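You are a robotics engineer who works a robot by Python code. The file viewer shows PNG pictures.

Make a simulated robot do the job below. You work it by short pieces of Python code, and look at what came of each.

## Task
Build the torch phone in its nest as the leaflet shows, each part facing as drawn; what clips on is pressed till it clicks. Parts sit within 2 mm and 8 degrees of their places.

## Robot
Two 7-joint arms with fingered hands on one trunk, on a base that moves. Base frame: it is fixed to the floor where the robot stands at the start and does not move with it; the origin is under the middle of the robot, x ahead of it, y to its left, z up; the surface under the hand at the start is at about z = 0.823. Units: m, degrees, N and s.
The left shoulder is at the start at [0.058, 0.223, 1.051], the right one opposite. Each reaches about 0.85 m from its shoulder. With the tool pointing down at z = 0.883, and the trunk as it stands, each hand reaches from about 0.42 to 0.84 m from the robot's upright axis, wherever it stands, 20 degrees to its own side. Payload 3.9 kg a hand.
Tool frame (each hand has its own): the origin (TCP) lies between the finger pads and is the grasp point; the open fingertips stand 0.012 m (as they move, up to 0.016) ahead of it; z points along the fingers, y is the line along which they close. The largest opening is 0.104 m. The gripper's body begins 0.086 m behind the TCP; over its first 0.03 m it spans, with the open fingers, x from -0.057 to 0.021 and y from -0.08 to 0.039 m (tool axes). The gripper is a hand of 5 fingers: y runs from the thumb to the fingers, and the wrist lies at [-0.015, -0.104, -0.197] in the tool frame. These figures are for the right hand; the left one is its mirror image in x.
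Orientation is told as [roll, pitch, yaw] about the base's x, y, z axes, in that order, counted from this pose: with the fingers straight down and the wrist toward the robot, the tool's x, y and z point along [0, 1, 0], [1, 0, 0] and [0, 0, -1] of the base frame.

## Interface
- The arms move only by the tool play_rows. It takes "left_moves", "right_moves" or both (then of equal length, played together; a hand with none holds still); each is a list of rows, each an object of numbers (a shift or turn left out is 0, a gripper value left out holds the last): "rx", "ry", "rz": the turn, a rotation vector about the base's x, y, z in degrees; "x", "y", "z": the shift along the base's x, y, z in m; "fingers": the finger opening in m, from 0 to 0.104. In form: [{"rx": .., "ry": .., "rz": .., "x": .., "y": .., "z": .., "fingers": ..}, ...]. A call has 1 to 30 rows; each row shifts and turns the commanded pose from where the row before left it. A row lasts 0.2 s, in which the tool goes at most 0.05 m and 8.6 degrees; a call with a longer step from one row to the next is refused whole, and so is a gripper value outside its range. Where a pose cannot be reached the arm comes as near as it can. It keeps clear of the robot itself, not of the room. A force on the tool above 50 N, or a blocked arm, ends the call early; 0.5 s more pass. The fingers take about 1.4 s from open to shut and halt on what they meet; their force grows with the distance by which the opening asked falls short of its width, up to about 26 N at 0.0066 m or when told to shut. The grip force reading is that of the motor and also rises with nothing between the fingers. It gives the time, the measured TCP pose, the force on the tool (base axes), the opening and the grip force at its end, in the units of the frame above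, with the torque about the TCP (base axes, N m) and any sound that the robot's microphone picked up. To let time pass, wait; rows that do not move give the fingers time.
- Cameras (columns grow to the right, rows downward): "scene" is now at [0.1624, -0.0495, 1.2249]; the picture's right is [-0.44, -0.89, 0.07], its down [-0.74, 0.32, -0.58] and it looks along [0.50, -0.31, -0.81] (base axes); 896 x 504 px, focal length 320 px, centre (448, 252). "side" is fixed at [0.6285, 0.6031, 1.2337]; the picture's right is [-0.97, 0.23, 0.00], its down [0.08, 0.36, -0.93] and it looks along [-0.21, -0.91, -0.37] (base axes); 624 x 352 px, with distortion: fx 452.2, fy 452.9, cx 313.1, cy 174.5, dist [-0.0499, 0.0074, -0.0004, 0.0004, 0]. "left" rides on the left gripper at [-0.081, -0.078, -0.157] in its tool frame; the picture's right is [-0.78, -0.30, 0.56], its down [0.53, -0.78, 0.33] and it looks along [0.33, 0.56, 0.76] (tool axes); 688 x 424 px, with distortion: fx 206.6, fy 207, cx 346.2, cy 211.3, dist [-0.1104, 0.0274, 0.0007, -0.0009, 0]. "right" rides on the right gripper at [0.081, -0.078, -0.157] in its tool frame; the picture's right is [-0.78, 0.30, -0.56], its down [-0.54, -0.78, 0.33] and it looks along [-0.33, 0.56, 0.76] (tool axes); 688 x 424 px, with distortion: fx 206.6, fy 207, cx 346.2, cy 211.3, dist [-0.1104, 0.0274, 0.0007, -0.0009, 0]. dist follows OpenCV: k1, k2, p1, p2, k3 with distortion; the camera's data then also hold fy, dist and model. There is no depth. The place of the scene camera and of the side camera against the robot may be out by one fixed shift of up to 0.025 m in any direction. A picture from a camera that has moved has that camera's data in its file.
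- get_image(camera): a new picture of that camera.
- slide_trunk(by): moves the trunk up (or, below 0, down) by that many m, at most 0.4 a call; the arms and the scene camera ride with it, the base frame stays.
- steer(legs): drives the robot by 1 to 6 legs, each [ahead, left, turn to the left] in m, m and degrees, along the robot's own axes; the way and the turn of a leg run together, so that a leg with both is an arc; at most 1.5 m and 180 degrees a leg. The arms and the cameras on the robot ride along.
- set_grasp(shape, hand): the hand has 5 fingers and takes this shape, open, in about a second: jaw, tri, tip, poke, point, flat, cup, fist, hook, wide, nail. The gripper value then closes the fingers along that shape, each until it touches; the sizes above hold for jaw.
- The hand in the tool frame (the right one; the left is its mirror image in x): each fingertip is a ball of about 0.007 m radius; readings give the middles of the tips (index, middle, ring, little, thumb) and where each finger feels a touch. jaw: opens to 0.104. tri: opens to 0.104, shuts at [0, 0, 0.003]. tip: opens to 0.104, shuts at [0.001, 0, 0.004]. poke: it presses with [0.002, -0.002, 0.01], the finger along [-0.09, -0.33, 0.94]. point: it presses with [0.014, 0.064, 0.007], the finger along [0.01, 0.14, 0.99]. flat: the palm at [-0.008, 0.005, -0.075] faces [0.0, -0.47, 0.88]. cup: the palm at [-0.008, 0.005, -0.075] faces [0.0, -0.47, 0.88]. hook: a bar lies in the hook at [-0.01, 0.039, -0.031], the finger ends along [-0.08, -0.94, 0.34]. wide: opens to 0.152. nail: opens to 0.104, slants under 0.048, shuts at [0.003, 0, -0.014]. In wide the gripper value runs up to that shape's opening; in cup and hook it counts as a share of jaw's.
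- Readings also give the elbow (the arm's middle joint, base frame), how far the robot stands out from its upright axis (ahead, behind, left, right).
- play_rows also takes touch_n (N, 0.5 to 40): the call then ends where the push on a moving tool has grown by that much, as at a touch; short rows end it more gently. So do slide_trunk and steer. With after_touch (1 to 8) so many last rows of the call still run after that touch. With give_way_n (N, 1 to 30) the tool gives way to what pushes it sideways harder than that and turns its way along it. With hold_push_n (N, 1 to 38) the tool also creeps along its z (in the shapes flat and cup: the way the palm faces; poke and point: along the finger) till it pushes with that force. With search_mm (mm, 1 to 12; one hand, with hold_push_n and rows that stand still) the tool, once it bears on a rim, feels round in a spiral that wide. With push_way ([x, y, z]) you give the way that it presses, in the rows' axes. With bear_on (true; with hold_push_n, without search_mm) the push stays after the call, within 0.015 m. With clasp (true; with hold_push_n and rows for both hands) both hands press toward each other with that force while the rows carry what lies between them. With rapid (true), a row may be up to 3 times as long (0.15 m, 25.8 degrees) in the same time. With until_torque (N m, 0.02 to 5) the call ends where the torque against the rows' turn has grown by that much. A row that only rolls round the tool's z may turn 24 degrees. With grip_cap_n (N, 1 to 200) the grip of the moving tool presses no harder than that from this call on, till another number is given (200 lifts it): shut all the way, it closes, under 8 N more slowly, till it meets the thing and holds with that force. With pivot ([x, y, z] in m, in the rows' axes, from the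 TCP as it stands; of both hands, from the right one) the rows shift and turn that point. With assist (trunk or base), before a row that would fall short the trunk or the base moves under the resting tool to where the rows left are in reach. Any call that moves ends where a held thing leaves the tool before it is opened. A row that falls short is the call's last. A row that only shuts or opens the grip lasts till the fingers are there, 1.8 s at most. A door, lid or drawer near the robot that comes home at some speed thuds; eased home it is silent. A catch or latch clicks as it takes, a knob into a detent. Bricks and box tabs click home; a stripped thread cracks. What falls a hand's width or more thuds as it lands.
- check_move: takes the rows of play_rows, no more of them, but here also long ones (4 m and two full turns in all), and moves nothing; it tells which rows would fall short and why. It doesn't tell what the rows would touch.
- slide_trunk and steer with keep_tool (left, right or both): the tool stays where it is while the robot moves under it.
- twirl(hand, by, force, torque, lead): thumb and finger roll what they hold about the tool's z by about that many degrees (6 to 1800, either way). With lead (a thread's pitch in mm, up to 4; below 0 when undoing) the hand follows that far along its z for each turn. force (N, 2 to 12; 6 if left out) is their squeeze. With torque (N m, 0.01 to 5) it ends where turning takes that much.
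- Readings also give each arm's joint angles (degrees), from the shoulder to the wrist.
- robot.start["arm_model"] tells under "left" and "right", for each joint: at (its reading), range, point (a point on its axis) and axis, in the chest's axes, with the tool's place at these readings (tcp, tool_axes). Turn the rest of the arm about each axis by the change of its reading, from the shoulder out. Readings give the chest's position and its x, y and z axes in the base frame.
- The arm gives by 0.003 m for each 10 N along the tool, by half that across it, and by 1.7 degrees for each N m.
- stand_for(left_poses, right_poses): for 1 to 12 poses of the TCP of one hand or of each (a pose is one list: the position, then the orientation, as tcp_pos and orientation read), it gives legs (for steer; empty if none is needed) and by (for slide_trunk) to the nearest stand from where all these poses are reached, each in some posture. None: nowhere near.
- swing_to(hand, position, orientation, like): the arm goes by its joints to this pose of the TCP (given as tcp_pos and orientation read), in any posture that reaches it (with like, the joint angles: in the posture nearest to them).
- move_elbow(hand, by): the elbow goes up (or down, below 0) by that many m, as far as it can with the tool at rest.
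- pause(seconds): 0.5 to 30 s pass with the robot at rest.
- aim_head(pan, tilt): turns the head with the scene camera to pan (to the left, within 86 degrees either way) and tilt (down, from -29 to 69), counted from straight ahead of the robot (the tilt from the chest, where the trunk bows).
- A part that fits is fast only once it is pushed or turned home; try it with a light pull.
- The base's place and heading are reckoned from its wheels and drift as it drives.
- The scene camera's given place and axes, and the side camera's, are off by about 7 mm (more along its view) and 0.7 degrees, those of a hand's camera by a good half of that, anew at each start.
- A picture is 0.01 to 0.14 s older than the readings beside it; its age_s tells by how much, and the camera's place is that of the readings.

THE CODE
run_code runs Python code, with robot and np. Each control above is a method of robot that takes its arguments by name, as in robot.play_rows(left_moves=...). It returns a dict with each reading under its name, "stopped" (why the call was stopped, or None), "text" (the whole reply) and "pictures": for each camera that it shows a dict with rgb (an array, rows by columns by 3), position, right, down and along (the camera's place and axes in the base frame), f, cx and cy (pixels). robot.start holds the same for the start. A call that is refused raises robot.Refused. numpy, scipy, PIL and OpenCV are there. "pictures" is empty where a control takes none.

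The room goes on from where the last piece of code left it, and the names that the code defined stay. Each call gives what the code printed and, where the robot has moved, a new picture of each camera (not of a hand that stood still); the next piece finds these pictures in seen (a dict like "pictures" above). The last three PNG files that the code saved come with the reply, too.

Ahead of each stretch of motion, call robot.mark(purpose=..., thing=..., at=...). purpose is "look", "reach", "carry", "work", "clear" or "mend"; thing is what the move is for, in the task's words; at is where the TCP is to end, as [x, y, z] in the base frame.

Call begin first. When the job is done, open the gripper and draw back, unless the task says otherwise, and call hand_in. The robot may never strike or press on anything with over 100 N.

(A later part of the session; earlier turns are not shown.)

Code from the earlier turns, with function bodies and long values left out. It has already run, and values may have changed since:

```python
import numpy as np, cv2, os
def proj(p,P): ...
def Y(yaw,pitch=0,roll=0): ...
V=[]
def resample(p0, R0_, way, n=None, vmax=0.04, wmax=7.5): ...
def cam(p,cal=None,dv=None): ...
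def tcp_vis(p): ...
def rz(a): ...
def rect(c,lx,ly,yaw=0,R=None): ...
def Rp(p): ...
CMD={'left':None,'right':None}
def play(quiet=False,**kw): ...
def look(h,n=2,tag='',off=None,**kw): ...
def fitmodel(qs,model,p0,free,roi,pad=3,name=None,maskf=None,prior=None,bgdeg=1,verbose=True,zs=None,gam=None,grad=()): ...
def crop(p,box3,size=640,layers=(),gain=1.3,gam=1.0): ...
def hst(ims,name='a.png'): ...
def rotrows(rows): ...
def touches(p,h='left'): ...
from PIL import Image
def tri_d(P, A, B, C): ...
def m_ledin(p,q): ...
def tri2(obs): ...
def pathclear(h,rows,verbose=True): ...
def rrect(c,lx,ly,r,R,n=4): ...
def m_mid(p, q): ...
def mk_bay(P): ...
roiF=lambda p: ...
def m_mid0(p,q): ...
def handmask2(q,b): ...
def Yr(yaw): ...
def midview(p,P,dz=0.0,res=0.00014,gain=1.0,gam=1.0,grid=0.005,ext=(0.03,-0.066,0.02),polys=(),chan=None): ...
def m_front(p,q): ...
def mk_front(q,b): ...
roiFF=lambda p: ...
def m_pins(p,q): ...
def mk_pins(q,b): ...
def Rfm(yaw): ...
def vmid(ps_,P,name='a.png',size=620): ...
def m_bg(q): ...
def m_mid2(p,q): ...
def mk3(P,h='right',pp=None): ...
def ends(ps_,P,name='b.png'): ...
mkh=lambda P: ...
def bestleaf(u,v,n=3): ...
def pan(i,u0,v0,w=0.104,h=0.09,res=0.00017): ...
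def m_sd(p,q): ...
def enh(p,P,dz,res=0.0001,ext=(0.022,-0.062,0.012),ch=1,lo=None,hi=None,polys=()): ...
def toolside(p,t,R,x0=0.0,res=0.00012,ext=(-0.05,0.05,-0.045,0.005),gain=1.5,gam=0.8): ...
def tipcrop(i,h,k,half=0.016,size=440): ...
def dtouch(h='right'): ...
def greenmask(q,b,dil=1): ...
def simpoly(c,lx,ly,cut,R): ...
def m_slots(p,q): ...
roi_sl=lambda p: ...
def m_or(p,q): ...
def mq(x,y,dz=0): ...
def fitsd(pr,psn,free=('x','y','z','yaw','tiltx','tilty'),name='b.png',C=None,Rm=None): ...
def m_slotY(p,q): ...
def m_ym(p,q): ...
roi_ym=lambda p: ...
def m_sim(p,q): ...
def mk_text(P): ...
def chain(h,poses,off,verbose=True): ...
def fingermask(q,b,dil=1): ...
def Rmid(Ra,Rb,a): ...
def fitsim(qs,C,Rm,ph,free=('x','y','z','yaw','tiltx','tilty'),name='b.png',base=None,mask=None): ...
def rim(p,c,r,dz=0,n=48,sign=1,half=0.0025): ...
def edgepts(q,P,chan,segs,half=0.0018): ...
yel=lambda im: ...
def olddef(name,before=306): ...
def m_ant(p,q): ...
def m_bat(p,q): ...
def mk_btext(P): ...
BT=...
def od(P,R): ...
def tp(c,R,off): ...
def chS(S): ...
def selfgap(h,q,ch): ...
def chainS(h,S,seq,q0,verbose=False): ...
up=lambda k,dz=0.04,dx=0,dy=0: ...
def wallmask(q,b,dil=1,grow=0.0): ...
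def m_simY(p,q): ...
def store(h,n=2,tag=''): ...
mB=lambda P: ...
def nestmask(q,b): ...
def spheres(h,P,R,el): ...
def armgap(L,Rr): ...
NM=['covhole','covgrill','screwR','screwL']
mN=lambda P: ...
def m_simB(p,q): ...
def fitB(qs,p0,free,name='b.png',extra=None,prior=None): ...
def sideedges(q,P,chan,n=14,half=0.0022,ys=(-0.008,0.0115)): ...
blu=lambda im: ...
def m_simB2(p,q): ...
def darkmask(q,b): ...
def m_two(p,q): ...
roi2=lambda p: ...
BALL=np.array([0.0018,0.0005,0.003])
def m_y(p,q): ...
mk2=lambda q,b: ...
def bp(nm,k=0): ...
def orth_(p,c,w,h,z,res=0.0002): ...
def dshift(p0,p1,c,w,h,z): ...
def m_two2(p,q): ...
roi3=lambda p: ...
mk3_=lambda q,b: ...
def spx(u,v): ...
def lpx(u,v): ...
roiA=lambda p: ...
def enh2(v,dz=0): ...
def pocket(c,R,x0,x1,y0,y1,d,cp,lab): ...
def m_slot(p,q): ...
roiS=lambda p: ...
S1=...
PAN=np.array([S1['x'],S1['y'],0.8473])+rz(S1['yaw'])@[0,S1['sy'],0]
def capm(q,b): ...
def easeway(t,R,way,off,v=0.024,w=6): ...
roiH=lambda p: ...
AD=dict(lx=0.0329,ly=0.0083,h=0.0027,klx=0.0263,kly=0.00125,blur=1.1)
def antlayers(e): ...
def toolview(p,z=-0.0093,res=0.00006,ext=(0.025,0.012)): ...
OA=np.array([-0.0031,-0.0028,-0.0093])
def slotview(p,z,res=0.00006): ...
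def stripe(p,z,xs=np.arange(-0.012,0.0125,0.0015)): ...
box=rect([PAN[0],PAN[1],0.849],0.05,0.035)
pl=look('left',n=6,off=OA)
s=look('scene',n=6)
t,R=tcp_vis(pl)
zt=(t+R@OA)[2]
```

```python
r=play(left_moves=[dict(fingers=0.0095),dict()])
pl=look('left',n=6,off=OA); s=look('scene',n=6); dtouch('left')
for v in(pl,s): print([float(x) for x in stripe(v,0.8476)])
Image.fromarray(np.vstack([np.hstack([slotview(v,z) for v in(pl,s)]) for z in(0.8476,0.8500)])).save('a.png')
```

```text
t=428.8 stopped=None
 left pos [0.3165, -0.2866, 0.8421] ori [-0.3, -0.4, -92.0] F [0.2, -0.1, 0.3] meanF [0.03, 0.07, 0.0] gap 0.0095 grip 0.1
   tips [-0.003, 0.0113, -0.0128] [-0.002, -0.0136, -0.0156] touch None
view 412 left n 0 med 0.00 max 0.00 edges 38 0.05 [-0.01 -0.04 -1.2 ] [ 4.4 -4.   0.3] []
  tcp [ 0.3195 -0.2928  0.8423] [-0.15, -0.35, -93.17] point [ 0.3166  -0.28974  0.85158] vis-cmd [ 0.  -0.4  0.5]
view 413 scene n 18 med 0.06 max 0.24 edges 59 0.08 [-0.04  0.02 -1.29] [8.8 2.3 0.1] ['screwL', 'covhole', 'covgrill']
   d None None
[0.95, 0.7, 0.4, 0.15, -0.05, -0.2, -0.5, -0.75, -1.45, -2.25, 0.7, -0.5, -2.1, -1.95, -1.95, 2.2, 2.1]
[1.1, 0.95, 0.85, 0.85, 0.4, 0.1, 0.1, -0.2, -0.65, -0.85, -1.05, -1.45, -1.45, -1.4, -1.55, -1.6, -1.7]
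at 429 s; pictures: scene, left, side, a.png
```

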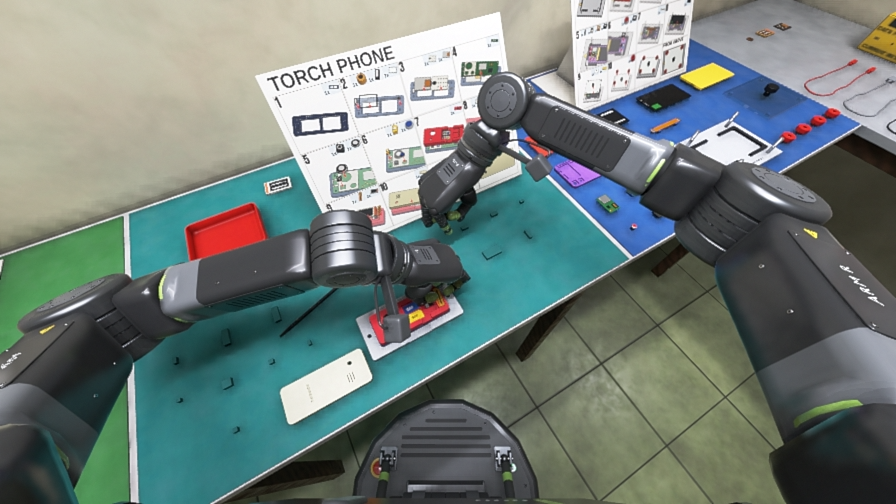

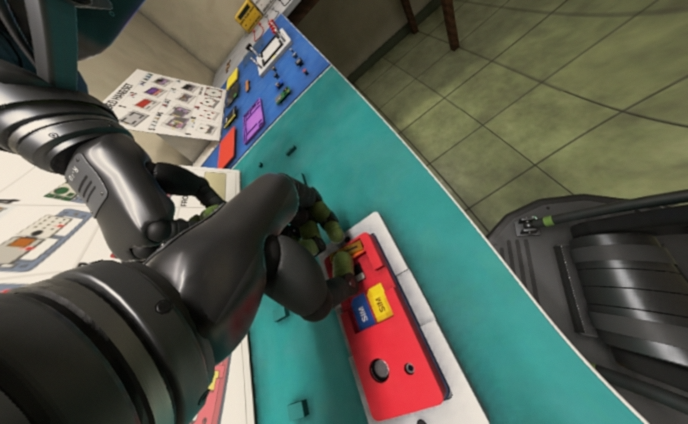

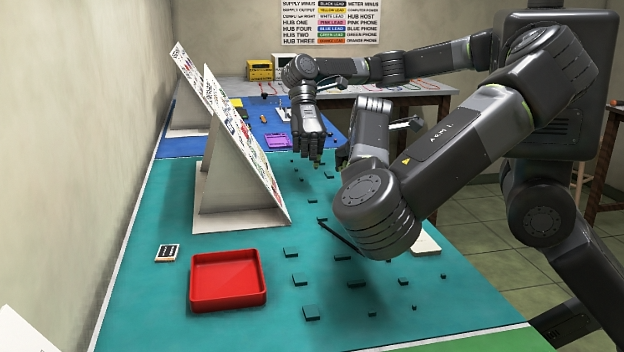

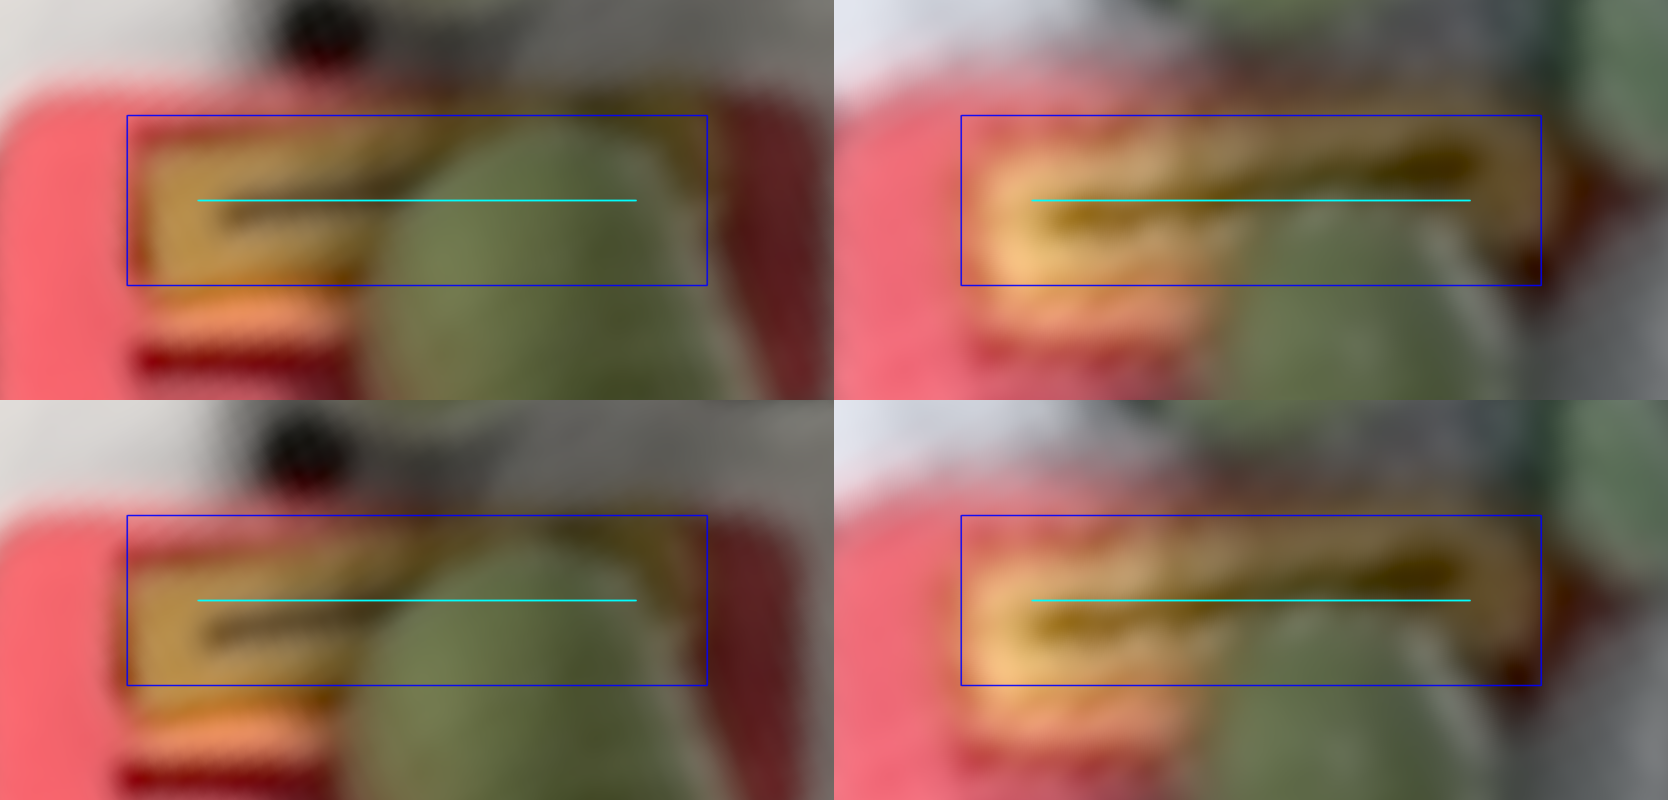

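```python
robot.mark(purpose='mend',thing='antenna',at=[0.3195,-0.2915,0.8414])
r=play(left_moves=[dict(y=0.0008,z=-0.0008,fingers=0.0062,rz=2.5),dict(),dict(rz=2.5),dict(rz=2.5),dict()],pivot=[-0.0029,0.0027,0.007])
def antlook(z=0.85):
    global pl,s
    pl=look('left',n=6,off=OA); s=look('scene',n=6); dtouch('left')
    for v in(pl,s): print([float(x) for x in stripe(v,z)])
    Image.fromarray(np.vstack([np.hstack([slotview(v,zz) for v in(pl,s)]) for zz in(0.8476,0.8500)])).save('a.png')
antlook()
```

```text
t=430.0 stopped=None
 left pos [0.3178, -0.2836, 0.8406] ori [0.0, -0.4, -84.6] F [-0.7, -0.1, 0.3] meanF None gap 0.0065 grip 0.1
   tips [-0.0033, 0.0105, -0.013] [-0.0022, -0.0105, -0.0145] touch None
view 414 left n 0 med 0.00 max 0.00 edges 41 0.03 [ 0.01 -0.01 -1.22] [ 3.5 -3.4  0.1] []
  tcp [ 0.3205 -0.2913  0.8416] [-0.02, -0.14, -85.75] point [ 0.31723 -0.28871  0.85091] vis-cmd [0. 0. 0.]
view 415 scene n 19 med 0.07 max 0.24 edges 58 0.08 [-0.04  0.02 -1.29] [8.8 2.2 0.2] ['screwL', 'covhole', 'covgrill']
   d None None
[2.05, 2.0, 1.8, 1.6, 1.35, 1.15, 0.75, -0.15, -2.25, -2.25, 0.4, -0.65, -0.9, -0.9, -0.6, 2.2, -2.25]
[1.9, 2.0, 1.75, 1.35, 1.3, 1.15, 0.7, 0.0, -0.55, -0.7, -1.15, -1.45, -1.4, -1.45, -1.5, -1.65, -1.85]
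at 430 s; pictures: scene, left, side, a.png
```

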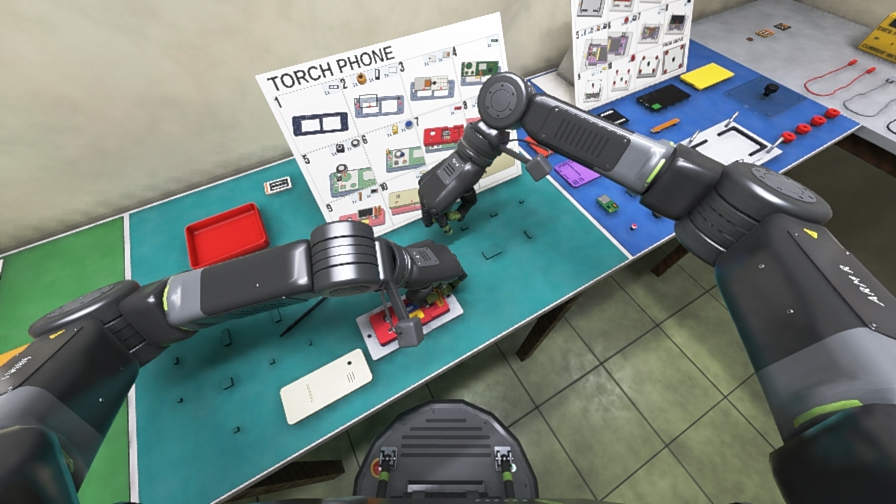

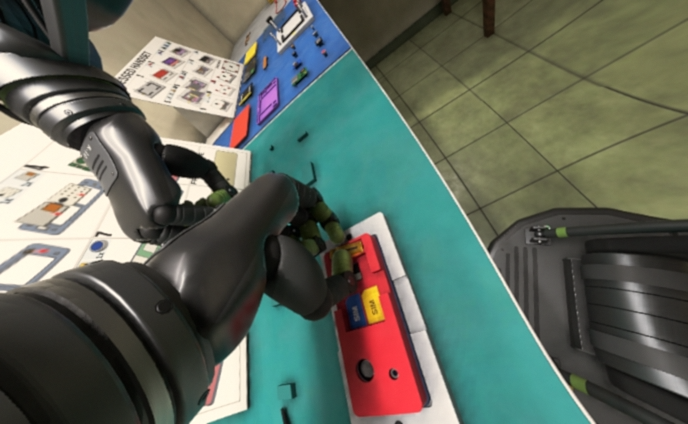

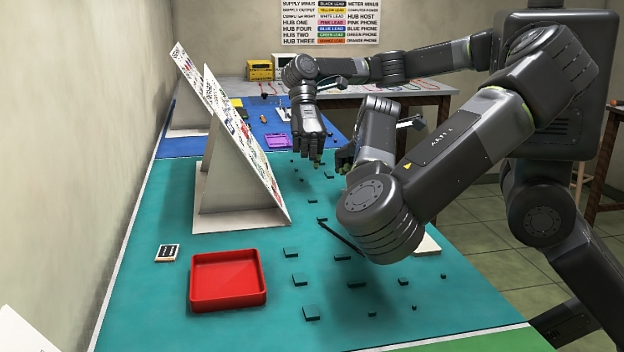

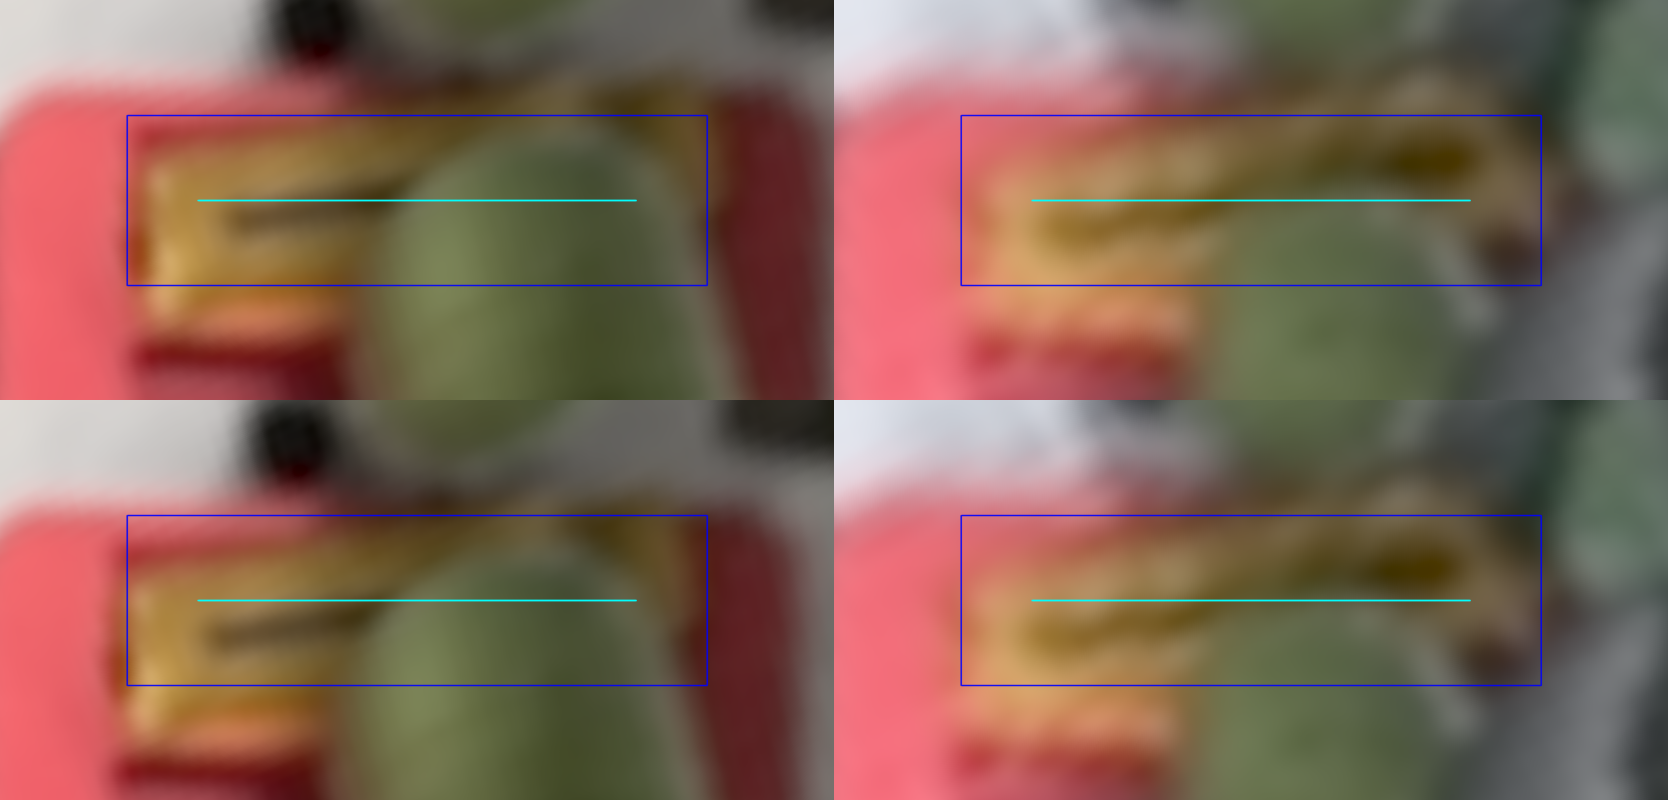

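```python
t,R=tcp_vis(pl); pv=(np.r_[PAN[:2],0.849]-t); print(pv)
print(armgap([dict(rz=5)]*4,[{}]*4))
r=play(left_moves=[dict(rz=2.5,y=-0.0002),dict(rz=2.5),dict(rz=2.5),dict()],pivot=[float(v) for v in pv])
antlook()
```

```text
[-0.00434554  0.00204634  0.00738344]
[12, 9, 7, 5]
t=431.3 stopped=None
 left pos [0.3174, -0.2833, 0.8403] ori [-0.3, -0.3, -77.1] F [0.1, -0.2, -0.1] meanF None gap 0.0067 grip 0.0
   tips [-0.0033, 0.0105, -0.013] [-0.0022, -0.0105, -0.0145] touch [None, None, None, None, [-0.0052, -0.0062, -0.0074]]
view 416 left n 0 med 0.00 max 0.00 edges 41 0.04 [-0.   -0.03 -1.22] [ 4.1 -3.5  0.3] []
  tcp [ 0.32   -0.2908  0.8417] [-0.26, -0.32, -78.35] point [ 0.31643 -0.28861  0.85105] vis-cmd [0. 0. 0.]
view 417 scene n 21 med 0.06 max 0.27 edges 61 0.03 [-0.06 -0.01 -1.3 ] [ 8.9  2.4 -0.2] ['covhole', 'covgrill', 'spudL']
   d None [-3.   4.3  7.1]
[2.2, 2.0, 1.8, 1.55, 1.3, 0.95, 0.15, -1.45, -2.25, -2.25, 0.05, -0.3, -0.5, -0.5, 1.1, -2.2, -2.0]
[1.75, 1.65, 1.6, 1.3, 0.9, 0.65, 0.55, 0.05, -0.95, -1.75, -1.7, -1.5, -1.4, -1.65, -2.0, -1.9, -2.0]
at 431 s; pictures: scene, left, side, a.png
```

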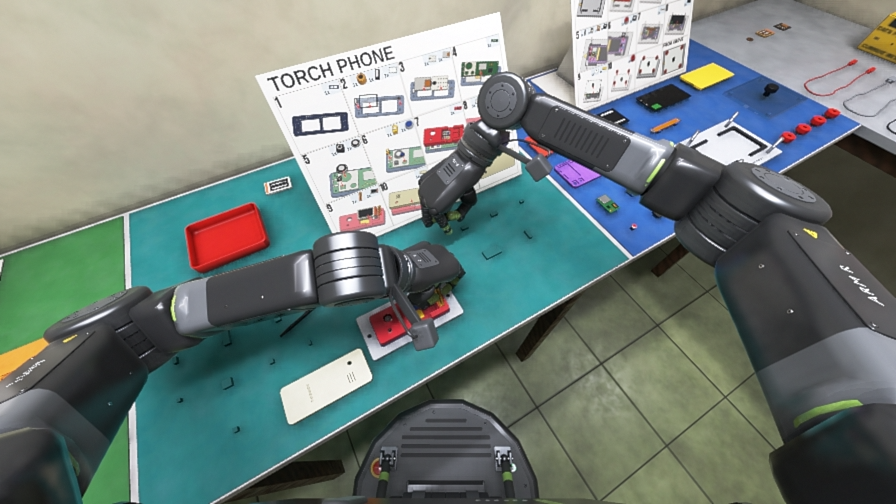

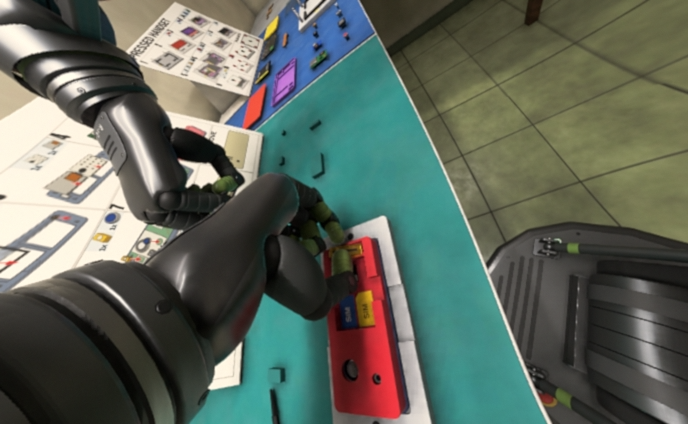

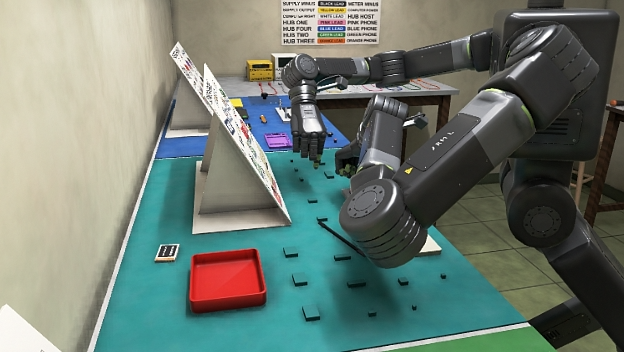

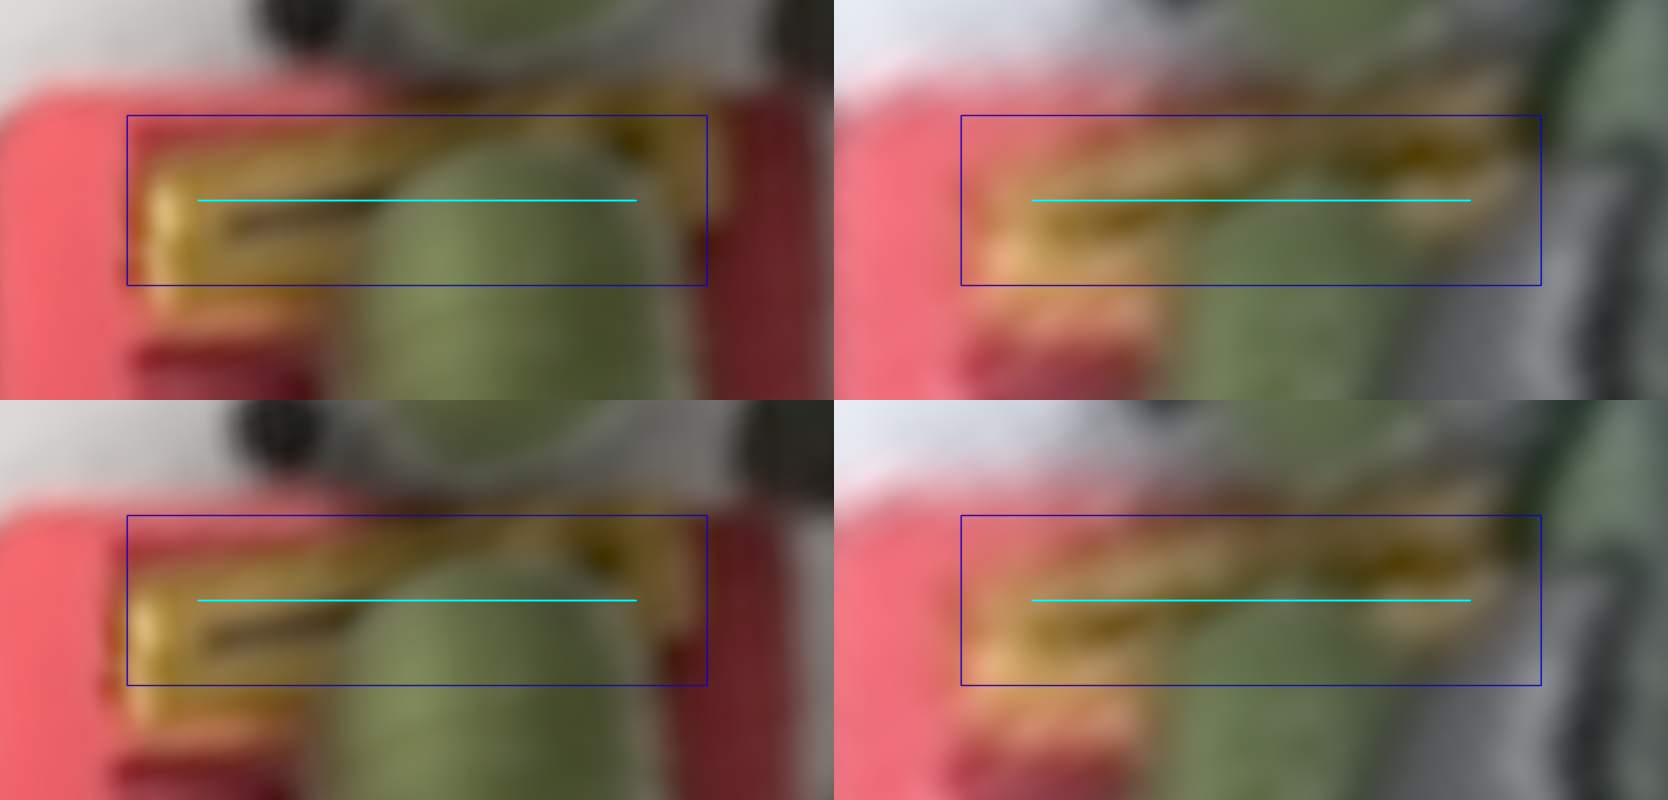

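```python
t,R=tcp_vis(pl); pv=(np.r_[PAN[:2],0.849]-t); print(pv)
r=play(left_moves=[dict(rz=2.0)]*4+[dict()],pivot=[float(v) for v in pv])
antlook()
```

```text
[-0.00381973  0.00153199  0.00725174]
t=432.5 stopped=None
 left pos [0.3176, -0.285, 0.8414] ori [0.0, -0.2, -69.3] F [-0.3, -0.4, -0.1] meanF None gap 0.0066 grip 0.0
   tips [-0.0033, 0.0105, -0.013] [-0.0022, -0.0105, -0.0145] touch None
view 418 left n 0 med 0.00 max 0.00 edges 42 0.04 [-0.02 -0.01 -1.25] [ 4.  -3.9 -0.4] []
  tcp [ 0.3208 -0.2903  0.842 ] [-0.06, -0.3, -70.38] point [ 0.31696 -0.28867  0.85131] vis-cmd [0. 0. 0.]
view 419 scene n 22 med 0.07 max 0.47 edges 55 0.04 [-0.05 -0.   -1.31] [ 8.9  2.3 -0.2] ['covhole', 'covgrill', 'spudL']
   d None None
[2.05, 1.9, 1.7, 1.5, 1.2, 0.85, 0.2, -0.9, -2.25, -2.25, -2.25, -2.25, 0.6, -1.5, -1.6, -1.65, -1.6]
[1.7, 1.4, 1.4, 1.1, 1.1, 1.45, 1.55, 1.75, 1.4, -2.25, -2.25, -1.75, -1.3, -1.4, -1.4, -1.25, -1.4]
at 433 s; pictures: scene, left, side, a.png
```

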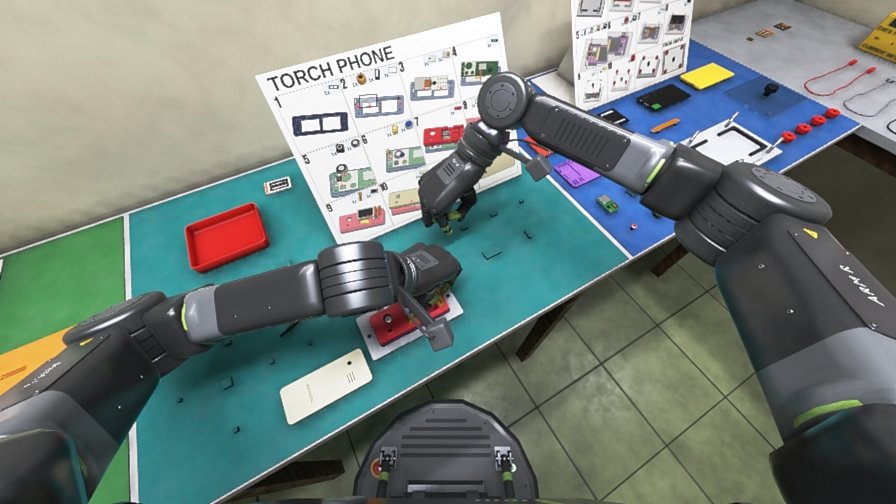

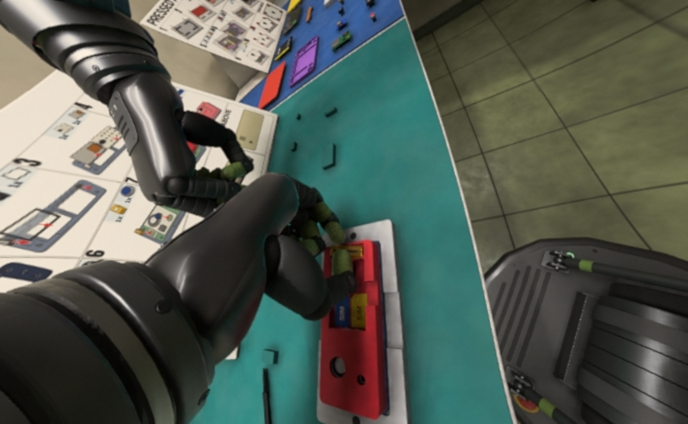

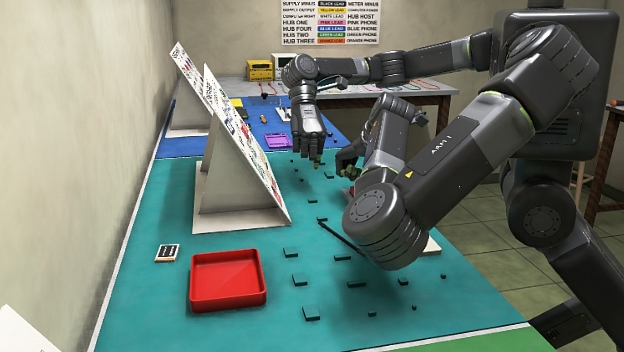

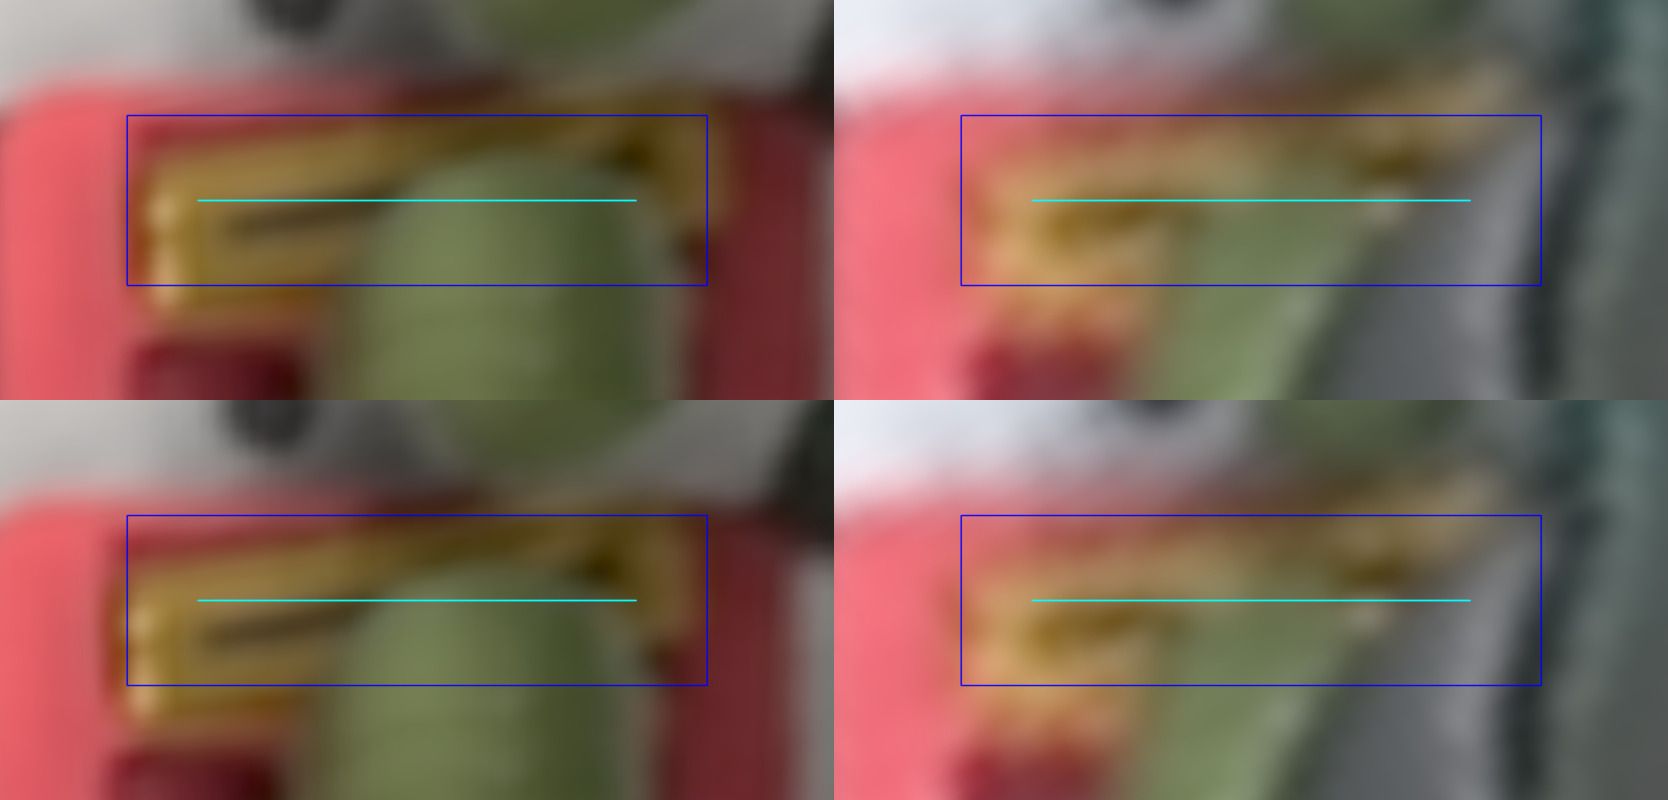

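```python
r=play(left_moves=[dict(y=-0.0004,z=-0.0002),dict(y=-0.0004,z=-0.0002),dict(y=-0.0004,z=-0.0002),dict()])
antlook()
```

```text
t=433.6 stopped=None
 left pos [0.3167, -0.2853, 0.8402] ori [0.0, -0.2, -69.3] F [-0.1, 1.2, 1.5] meanF None gap 0.0076 grip 0.0
   tips [-0.0033, 0.0105, -0.013] [-0.0022, -0.0105, -0.0145] touch [None, None, None, None, [-0.0017, -0.0062, -0.0084]]
view 420 left n 0 med 0.00 max 0.00 edges 42 0.05 [ 0.02 -0.01 -1.21] [ 3.5 -2.7 -0.4] []
  tcp [ 0.3211 -0.2921  0.8409] [0.02, -0.21, -70.36] point [ 0.3172  -0.29044  0.85016] vis-cmd [ 0.2 -0.5 -0.6]
view 421 scene n 22 med 0.07 max 0.51 edges 56 0.05 [-0.05 -0.   -1.3 ] [ 8.8  2.4 -0.1] ['covhole', 'covgrill', 'spudL']
   d None [0.5 4.3 6.1]
[1.45, 1.3, 1.05, 0.75, 0.4, -0.25, -1.2, -2.25, 0.55, 0.35, -0.25, -0.7, -0.9, 0.65, -2.2, -2.15, -2.15]
[1.5, 1.25, 1.1, 0.9, 0.55, 0.2, -0.65, -0.1, 0.15, -2.25, -2.25, -1.9, -1.4, -1.1, -1.5, -2.1, -2.25]
at 434 s; pictures: scene, side, a.png
```

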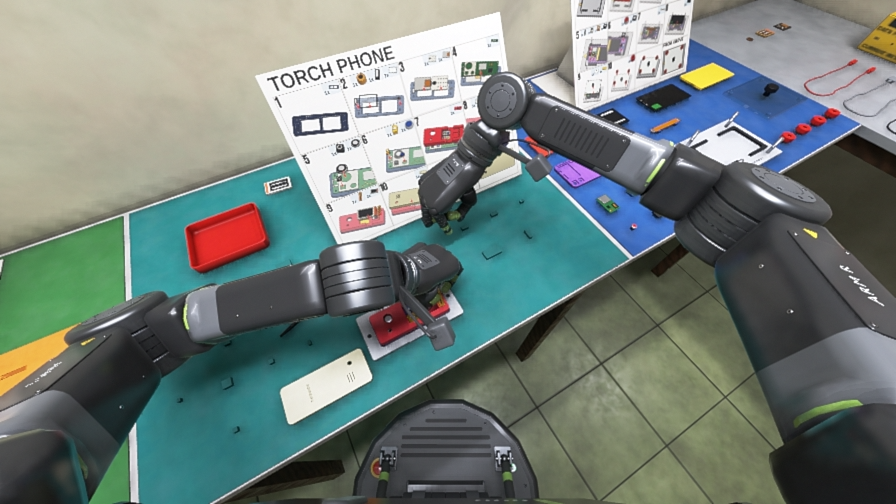

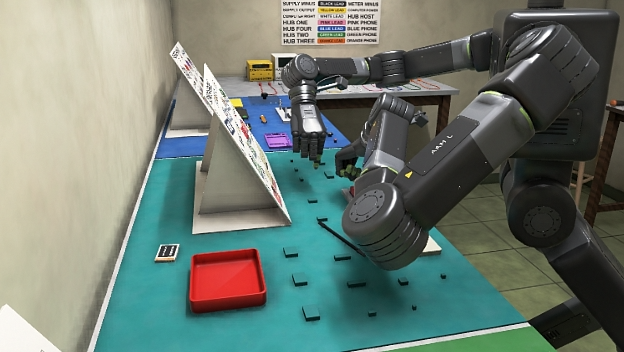

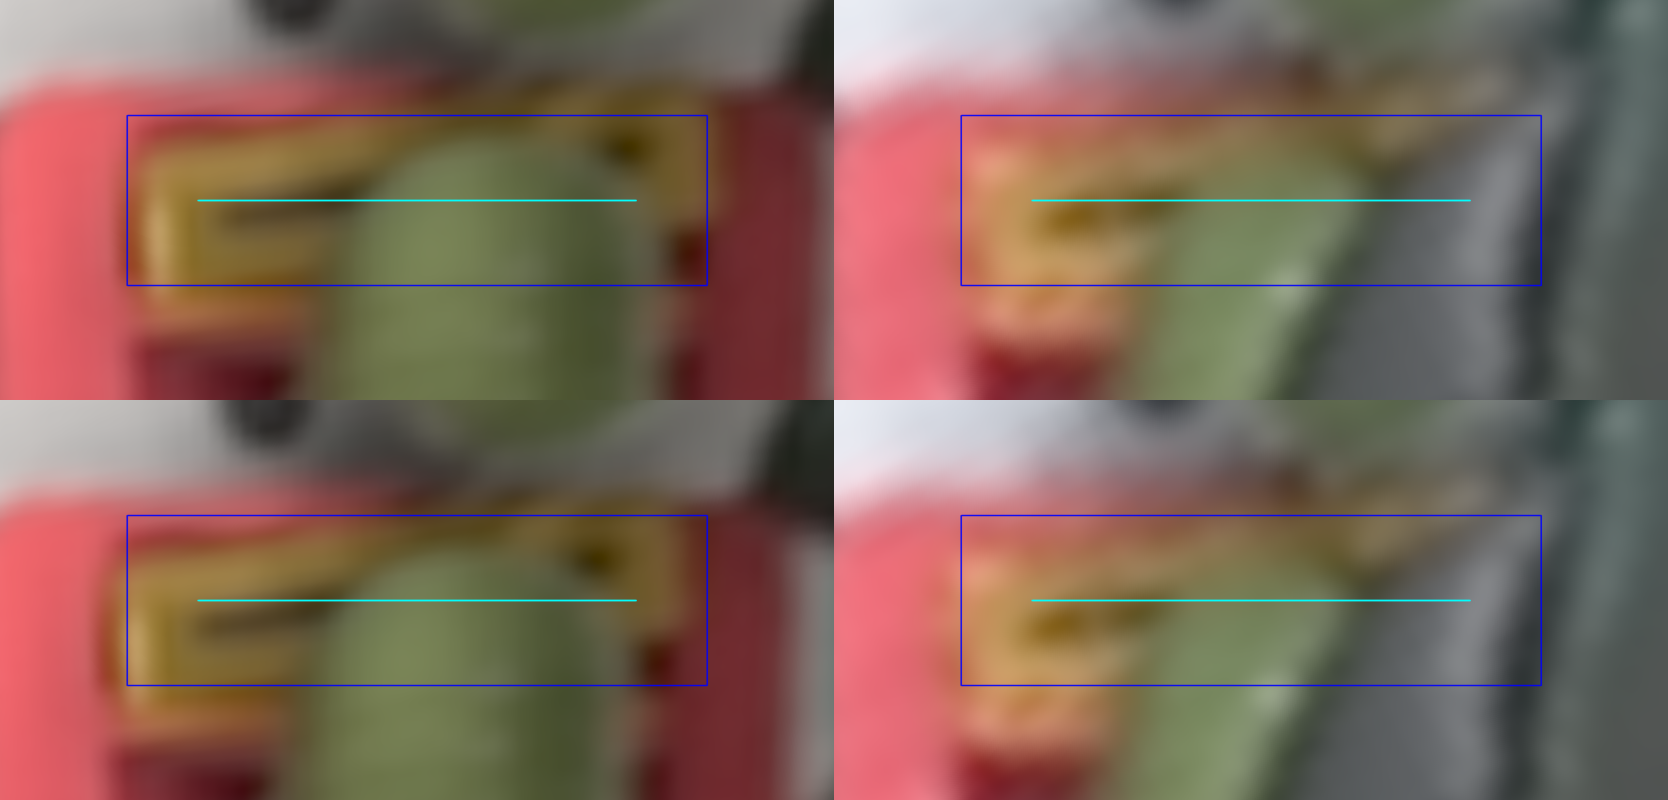

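```python
t,R=tcp_vis(pl); RT=Y(BT['yaw']-180)
way=[(t+[0,0,0.02],R),(np.array([0.335,-0.225,0.878]),Y(-76)),(np.array([0.45,-0.10,0.885]),Y(-62)),(np.array([0.56,-0.04,0.885]),Y(-35)),(np.array([0.68,-0.035,0.878]),Y(-10)),(np.array([0.722,-0.055,0.868]),RT)]
rowsL=rotrows(resample(t,R,way,vmax=0.042)); rowsL=[dict(z=0.006,x=0,y=0,rx=0,ry=0,rz=0)]+rotrows(resample(t+[0,0,0.006],R,way,vmax=0.042))
for w in rowsL[6:]: w['fingers']=0.040
print(len(rowsL)); _=pathclear('left',rowsL); print(armgap(rowsL,[{}]*len(rowsL))); print(robot.check_move(left_moves=rowsL)['text'][:300])
```

```text
16
0 [ 0.318 -0.29   0.846] [ 46  30 -68 131  30 -84  43] 0 [0.4  0.08 0.95] [(32, 'table', 'thumbIP'), (142, 'leaflet', 'little')]
1 [ 0.323 -0.266  0.866] [ 48  35 -65 136  35 -84  41] 0 [0.41 0.11 0.96] [(53, 'table', 'thumbIP'), (148, 'leaflet', 'little')]
2 [ 0.331 -0.228  0.876] [ 47  44 -62 141  42 -80  37] 0 [0.41 0.15 0.98] [(62, 'table', 'thumbIP'), (147, 'leaflet', 'little')]
3 [ 0.355 -0.198  0.879] [ 46  52 -59 142  45 -75  35] 0 [0.4 0.2 1. ] [(65, 'table', 'thumbIP'), (127, 'leaflet', 'little')]
4 [ 0.382 -0.169  0.88 ] [ 45  61 -56 142  48 -69  34] 0 [0.39 0.24 1.03] [(67, 'table', 'thumbIP'), (105, 'leaflet', 'little')]
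5 [ 0.409 -0.14   0.882] [ 43  69 -54 141  52 -63  32] 0 [0.38 0.27 1.06] [(68, 'table', 'thumbIP'), (84, 'leaflet', 'index')]
6 [ 0.435 -0.111  0.884] [ 42  76 -53 139  56 -57  30] 0 [0.36 0.3  1.09] [(67, 'leaflet', 'index'), (70, 'table', 'thumbIP')]
7 [ 0.463 -0.089  0.884] [ 41  81 -52 136  57 -53  31] 0 [0.35 0.31 1.11] [(60, 'leaflet', 'index'), (71, 'table', 'thumbIP')]
8 [ 0.492 -0.074  0.884] [ 41  82 -51 133  56 -53  35] 0 [0.35 0.31 1.11] [(56, 'leaflet', 'PIP'), (71, 'table', 'thumbIP')]
9 [ 0.521 -0.058  0.884] [ 41  83 -51 129  55 -53  39] 0 [0.34 0.32 1.12] [(68, 'leaflet', 'PIP'), (71, 'table', 'thumbIP')]
10 [ 0.55  -0.042  0.884] [ 42  83 -50 126  54 -55  43] 0 [0.35 0.32 1.12] [(71, 'table', 'thumbIP'), (92, 'leaflet', 'PIP')]
11 [ 0.582 -0.037  0.883] [ 43  80 -50 120  52 -58  46] 0 [0.35 0.31 1.1 ] [(69, 'table', 'thumbIP'), (113, 'leaflet', 'knuckles')]
12 [ 0.616 -0.036  0.881] [ 45  75 -49 114  50 -63  49] 0 [0.37 0.29 1.09] [(67, 'table', 'thumbIP'), (121, 'leaflet', 'cam')]
13 [ 0.65  -0.034  0.879] [ 48  70 -49 108  48 -67  52] 0 [0.38 0.27 1.07] [(65, 'table', 'thumbIP'), (88, 'leaflet', 'cam')]
14 [ 0.684 -0.037  0.876] [ 51  65 -50 100  45 -70  53] 0 [0.4  0.25 1.06] [(56, 'leaflet', 'cam'), (60, 'wall', 'knuckles')]
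15 [ 0.719 -0.053  0.867] [ 54  58 -51  90  42 -71  52] 0 [0.42 0.22 1.05] [(26, 'wall', 'knuckles'), (28, 'leaflet', 'cam')]
[8, 12, 31, 44, 63, 94, 128, 157, 186, 218, 227, 220, 216, 219, 227, 233]
every row is in reach
left fingertips at the last pose, as now bent (base frame): [[0.724, -0.045, 0.88], [0.711, -0.032, 0.914], [0.709, -0.015, 0.922], [0.709, -0.004, 0.929], [0.703, -0.042, 0.882]]
at 434 s; pictures: scene, side
```

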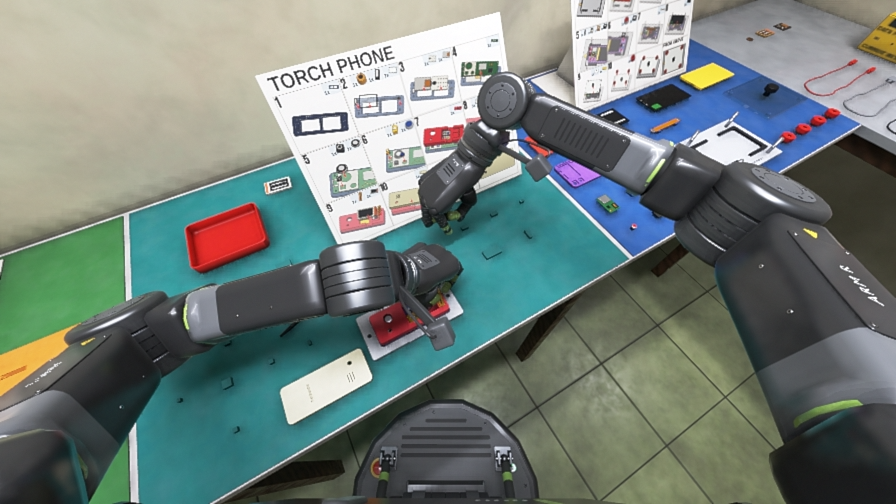

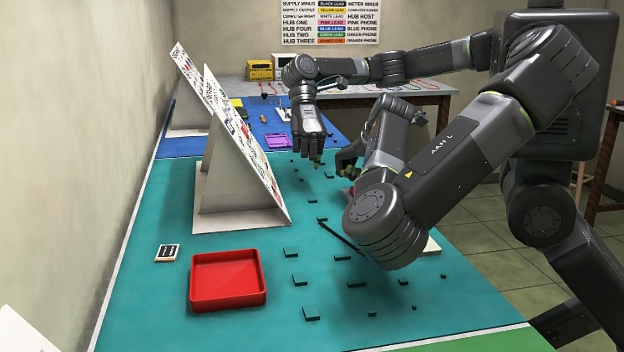

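```python
robot.mark(purpose='clear',thing='antenna',at=[0.45,-0.10,0.885])
way=[(t+[0,0.003,0.02],R),(np.array([0.338,-0.235,0.876]),Y(-76)),(np.array([0.45,-0.11,0.885]),Y(-70))]
rowsL=[dict(z=0.006,x=0,y=0,rx=0,ry=0,rz=0)]+rotrows(resample(t+[0,0,0.006],R,way,vmax=0.04))
for w in rowsL[3:]: w['fingers']=0.040
print(armgap(rowsL,[{}]*len(rowsL))); c=robot.check_move(left_moves=rowsL)['text']; print(c[:100])
r=play(left_moves=rowsL); CMD['left']=None
pl=look('left',n=6); pr=look('right',n=6,names=NM,off=BALL); s=look('scene',n=6)
def m_antS(p,q): return m_slot(S1,q)+m_ant(p,q)
E0=dict(AD,x=PAN[0],y=PAN[1]-0.0004,z=0.8495,yaw=-9.5,tiltx=0,tilty=0,h=0.0022)
E1=fitmodel([cam(pr),cam(pl),cam(s)],m_antS,E0,['x','y','z','yaw','tiltx','tilty','lx','ly','klx'],lambda p:rect([p['x'],p['y'],p['z']-0.001],0.035,0.0095,yaw=p['yaw']),pad=1,name='a.png',prior=dict(tiltx=(0,5)))
Image.fromarray(np.vstack([np.hstack([slotview(v,zz,res=0.00008) for v in(pr,pl,s)]) for zz in(0.8473,0.8495)])).save('b.png')
```

```text
[8, 10, 22, 35, 48, 72, 102, 129]
every row is in reach
left fingertips at the last pose, as now bent (base frame): [[0.443, -0.113, 0
t=436.7 stopped=None
 left pos [0.4411, -0.1013, 0.884] ori [-0.2, -0.2, -69.0] F [0.5, 0.1, 0.2] meanF None gap 0.0404 grip 0.1
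   tips [-0.0012, 0.0266, -0.014] [-0.0022, -0.028, -0.0147] touch None
view 422 left n 21 med 0.15 max 1.39 edges 80 0.10 [-0.04 -0.13 -1.33] [ 7.2 -5.3 -1.2] ['screwL', 'covhole', 'covgrill', 'spudL', 'spudR']
  tcp [ 0.4482 -0.109   0.8832] [-0.12, -0.26, -70.07] point [ 0.4454  -0.11004  0.89026] vis-cmd [0. 0. 0.]
view 423 right n 2 med 0.08 max 0.14 edges 80 0.06 [-0.06  0.03 -1.11] [-1.6 -4.2 -0.5] ['screwR', 'covhole']
  tcp [ 0.4093 -0.3592  0.8815] [0.42, 0.25, 89.85] point [ 0.40746 -0.35873  0.87852] vis-cmd [-2.5 -1.1 -3.5]
view 424 scene n 26 med 0.09 max 0.31 edges 80 0.10 [-0.07 -0.01 -1.3 ] [ 8.9  2.4 -0.3] ['screwL', 'screwR', 'covhole', 'covgrill', 'spudL', 'spudR']
x=316.11(0.15) y=-289.47(0.07) z=849.40(0.08) yaw=-9.46(0.41) tiltx=8.26(2.54) tilty=-1.23(0.50) lx=32.56(0.30) ly=7.28(0.27) klx=26.19(0.95) rms 12.5
at 437 s; pictures: scene, left, side, a.png, b.png
```

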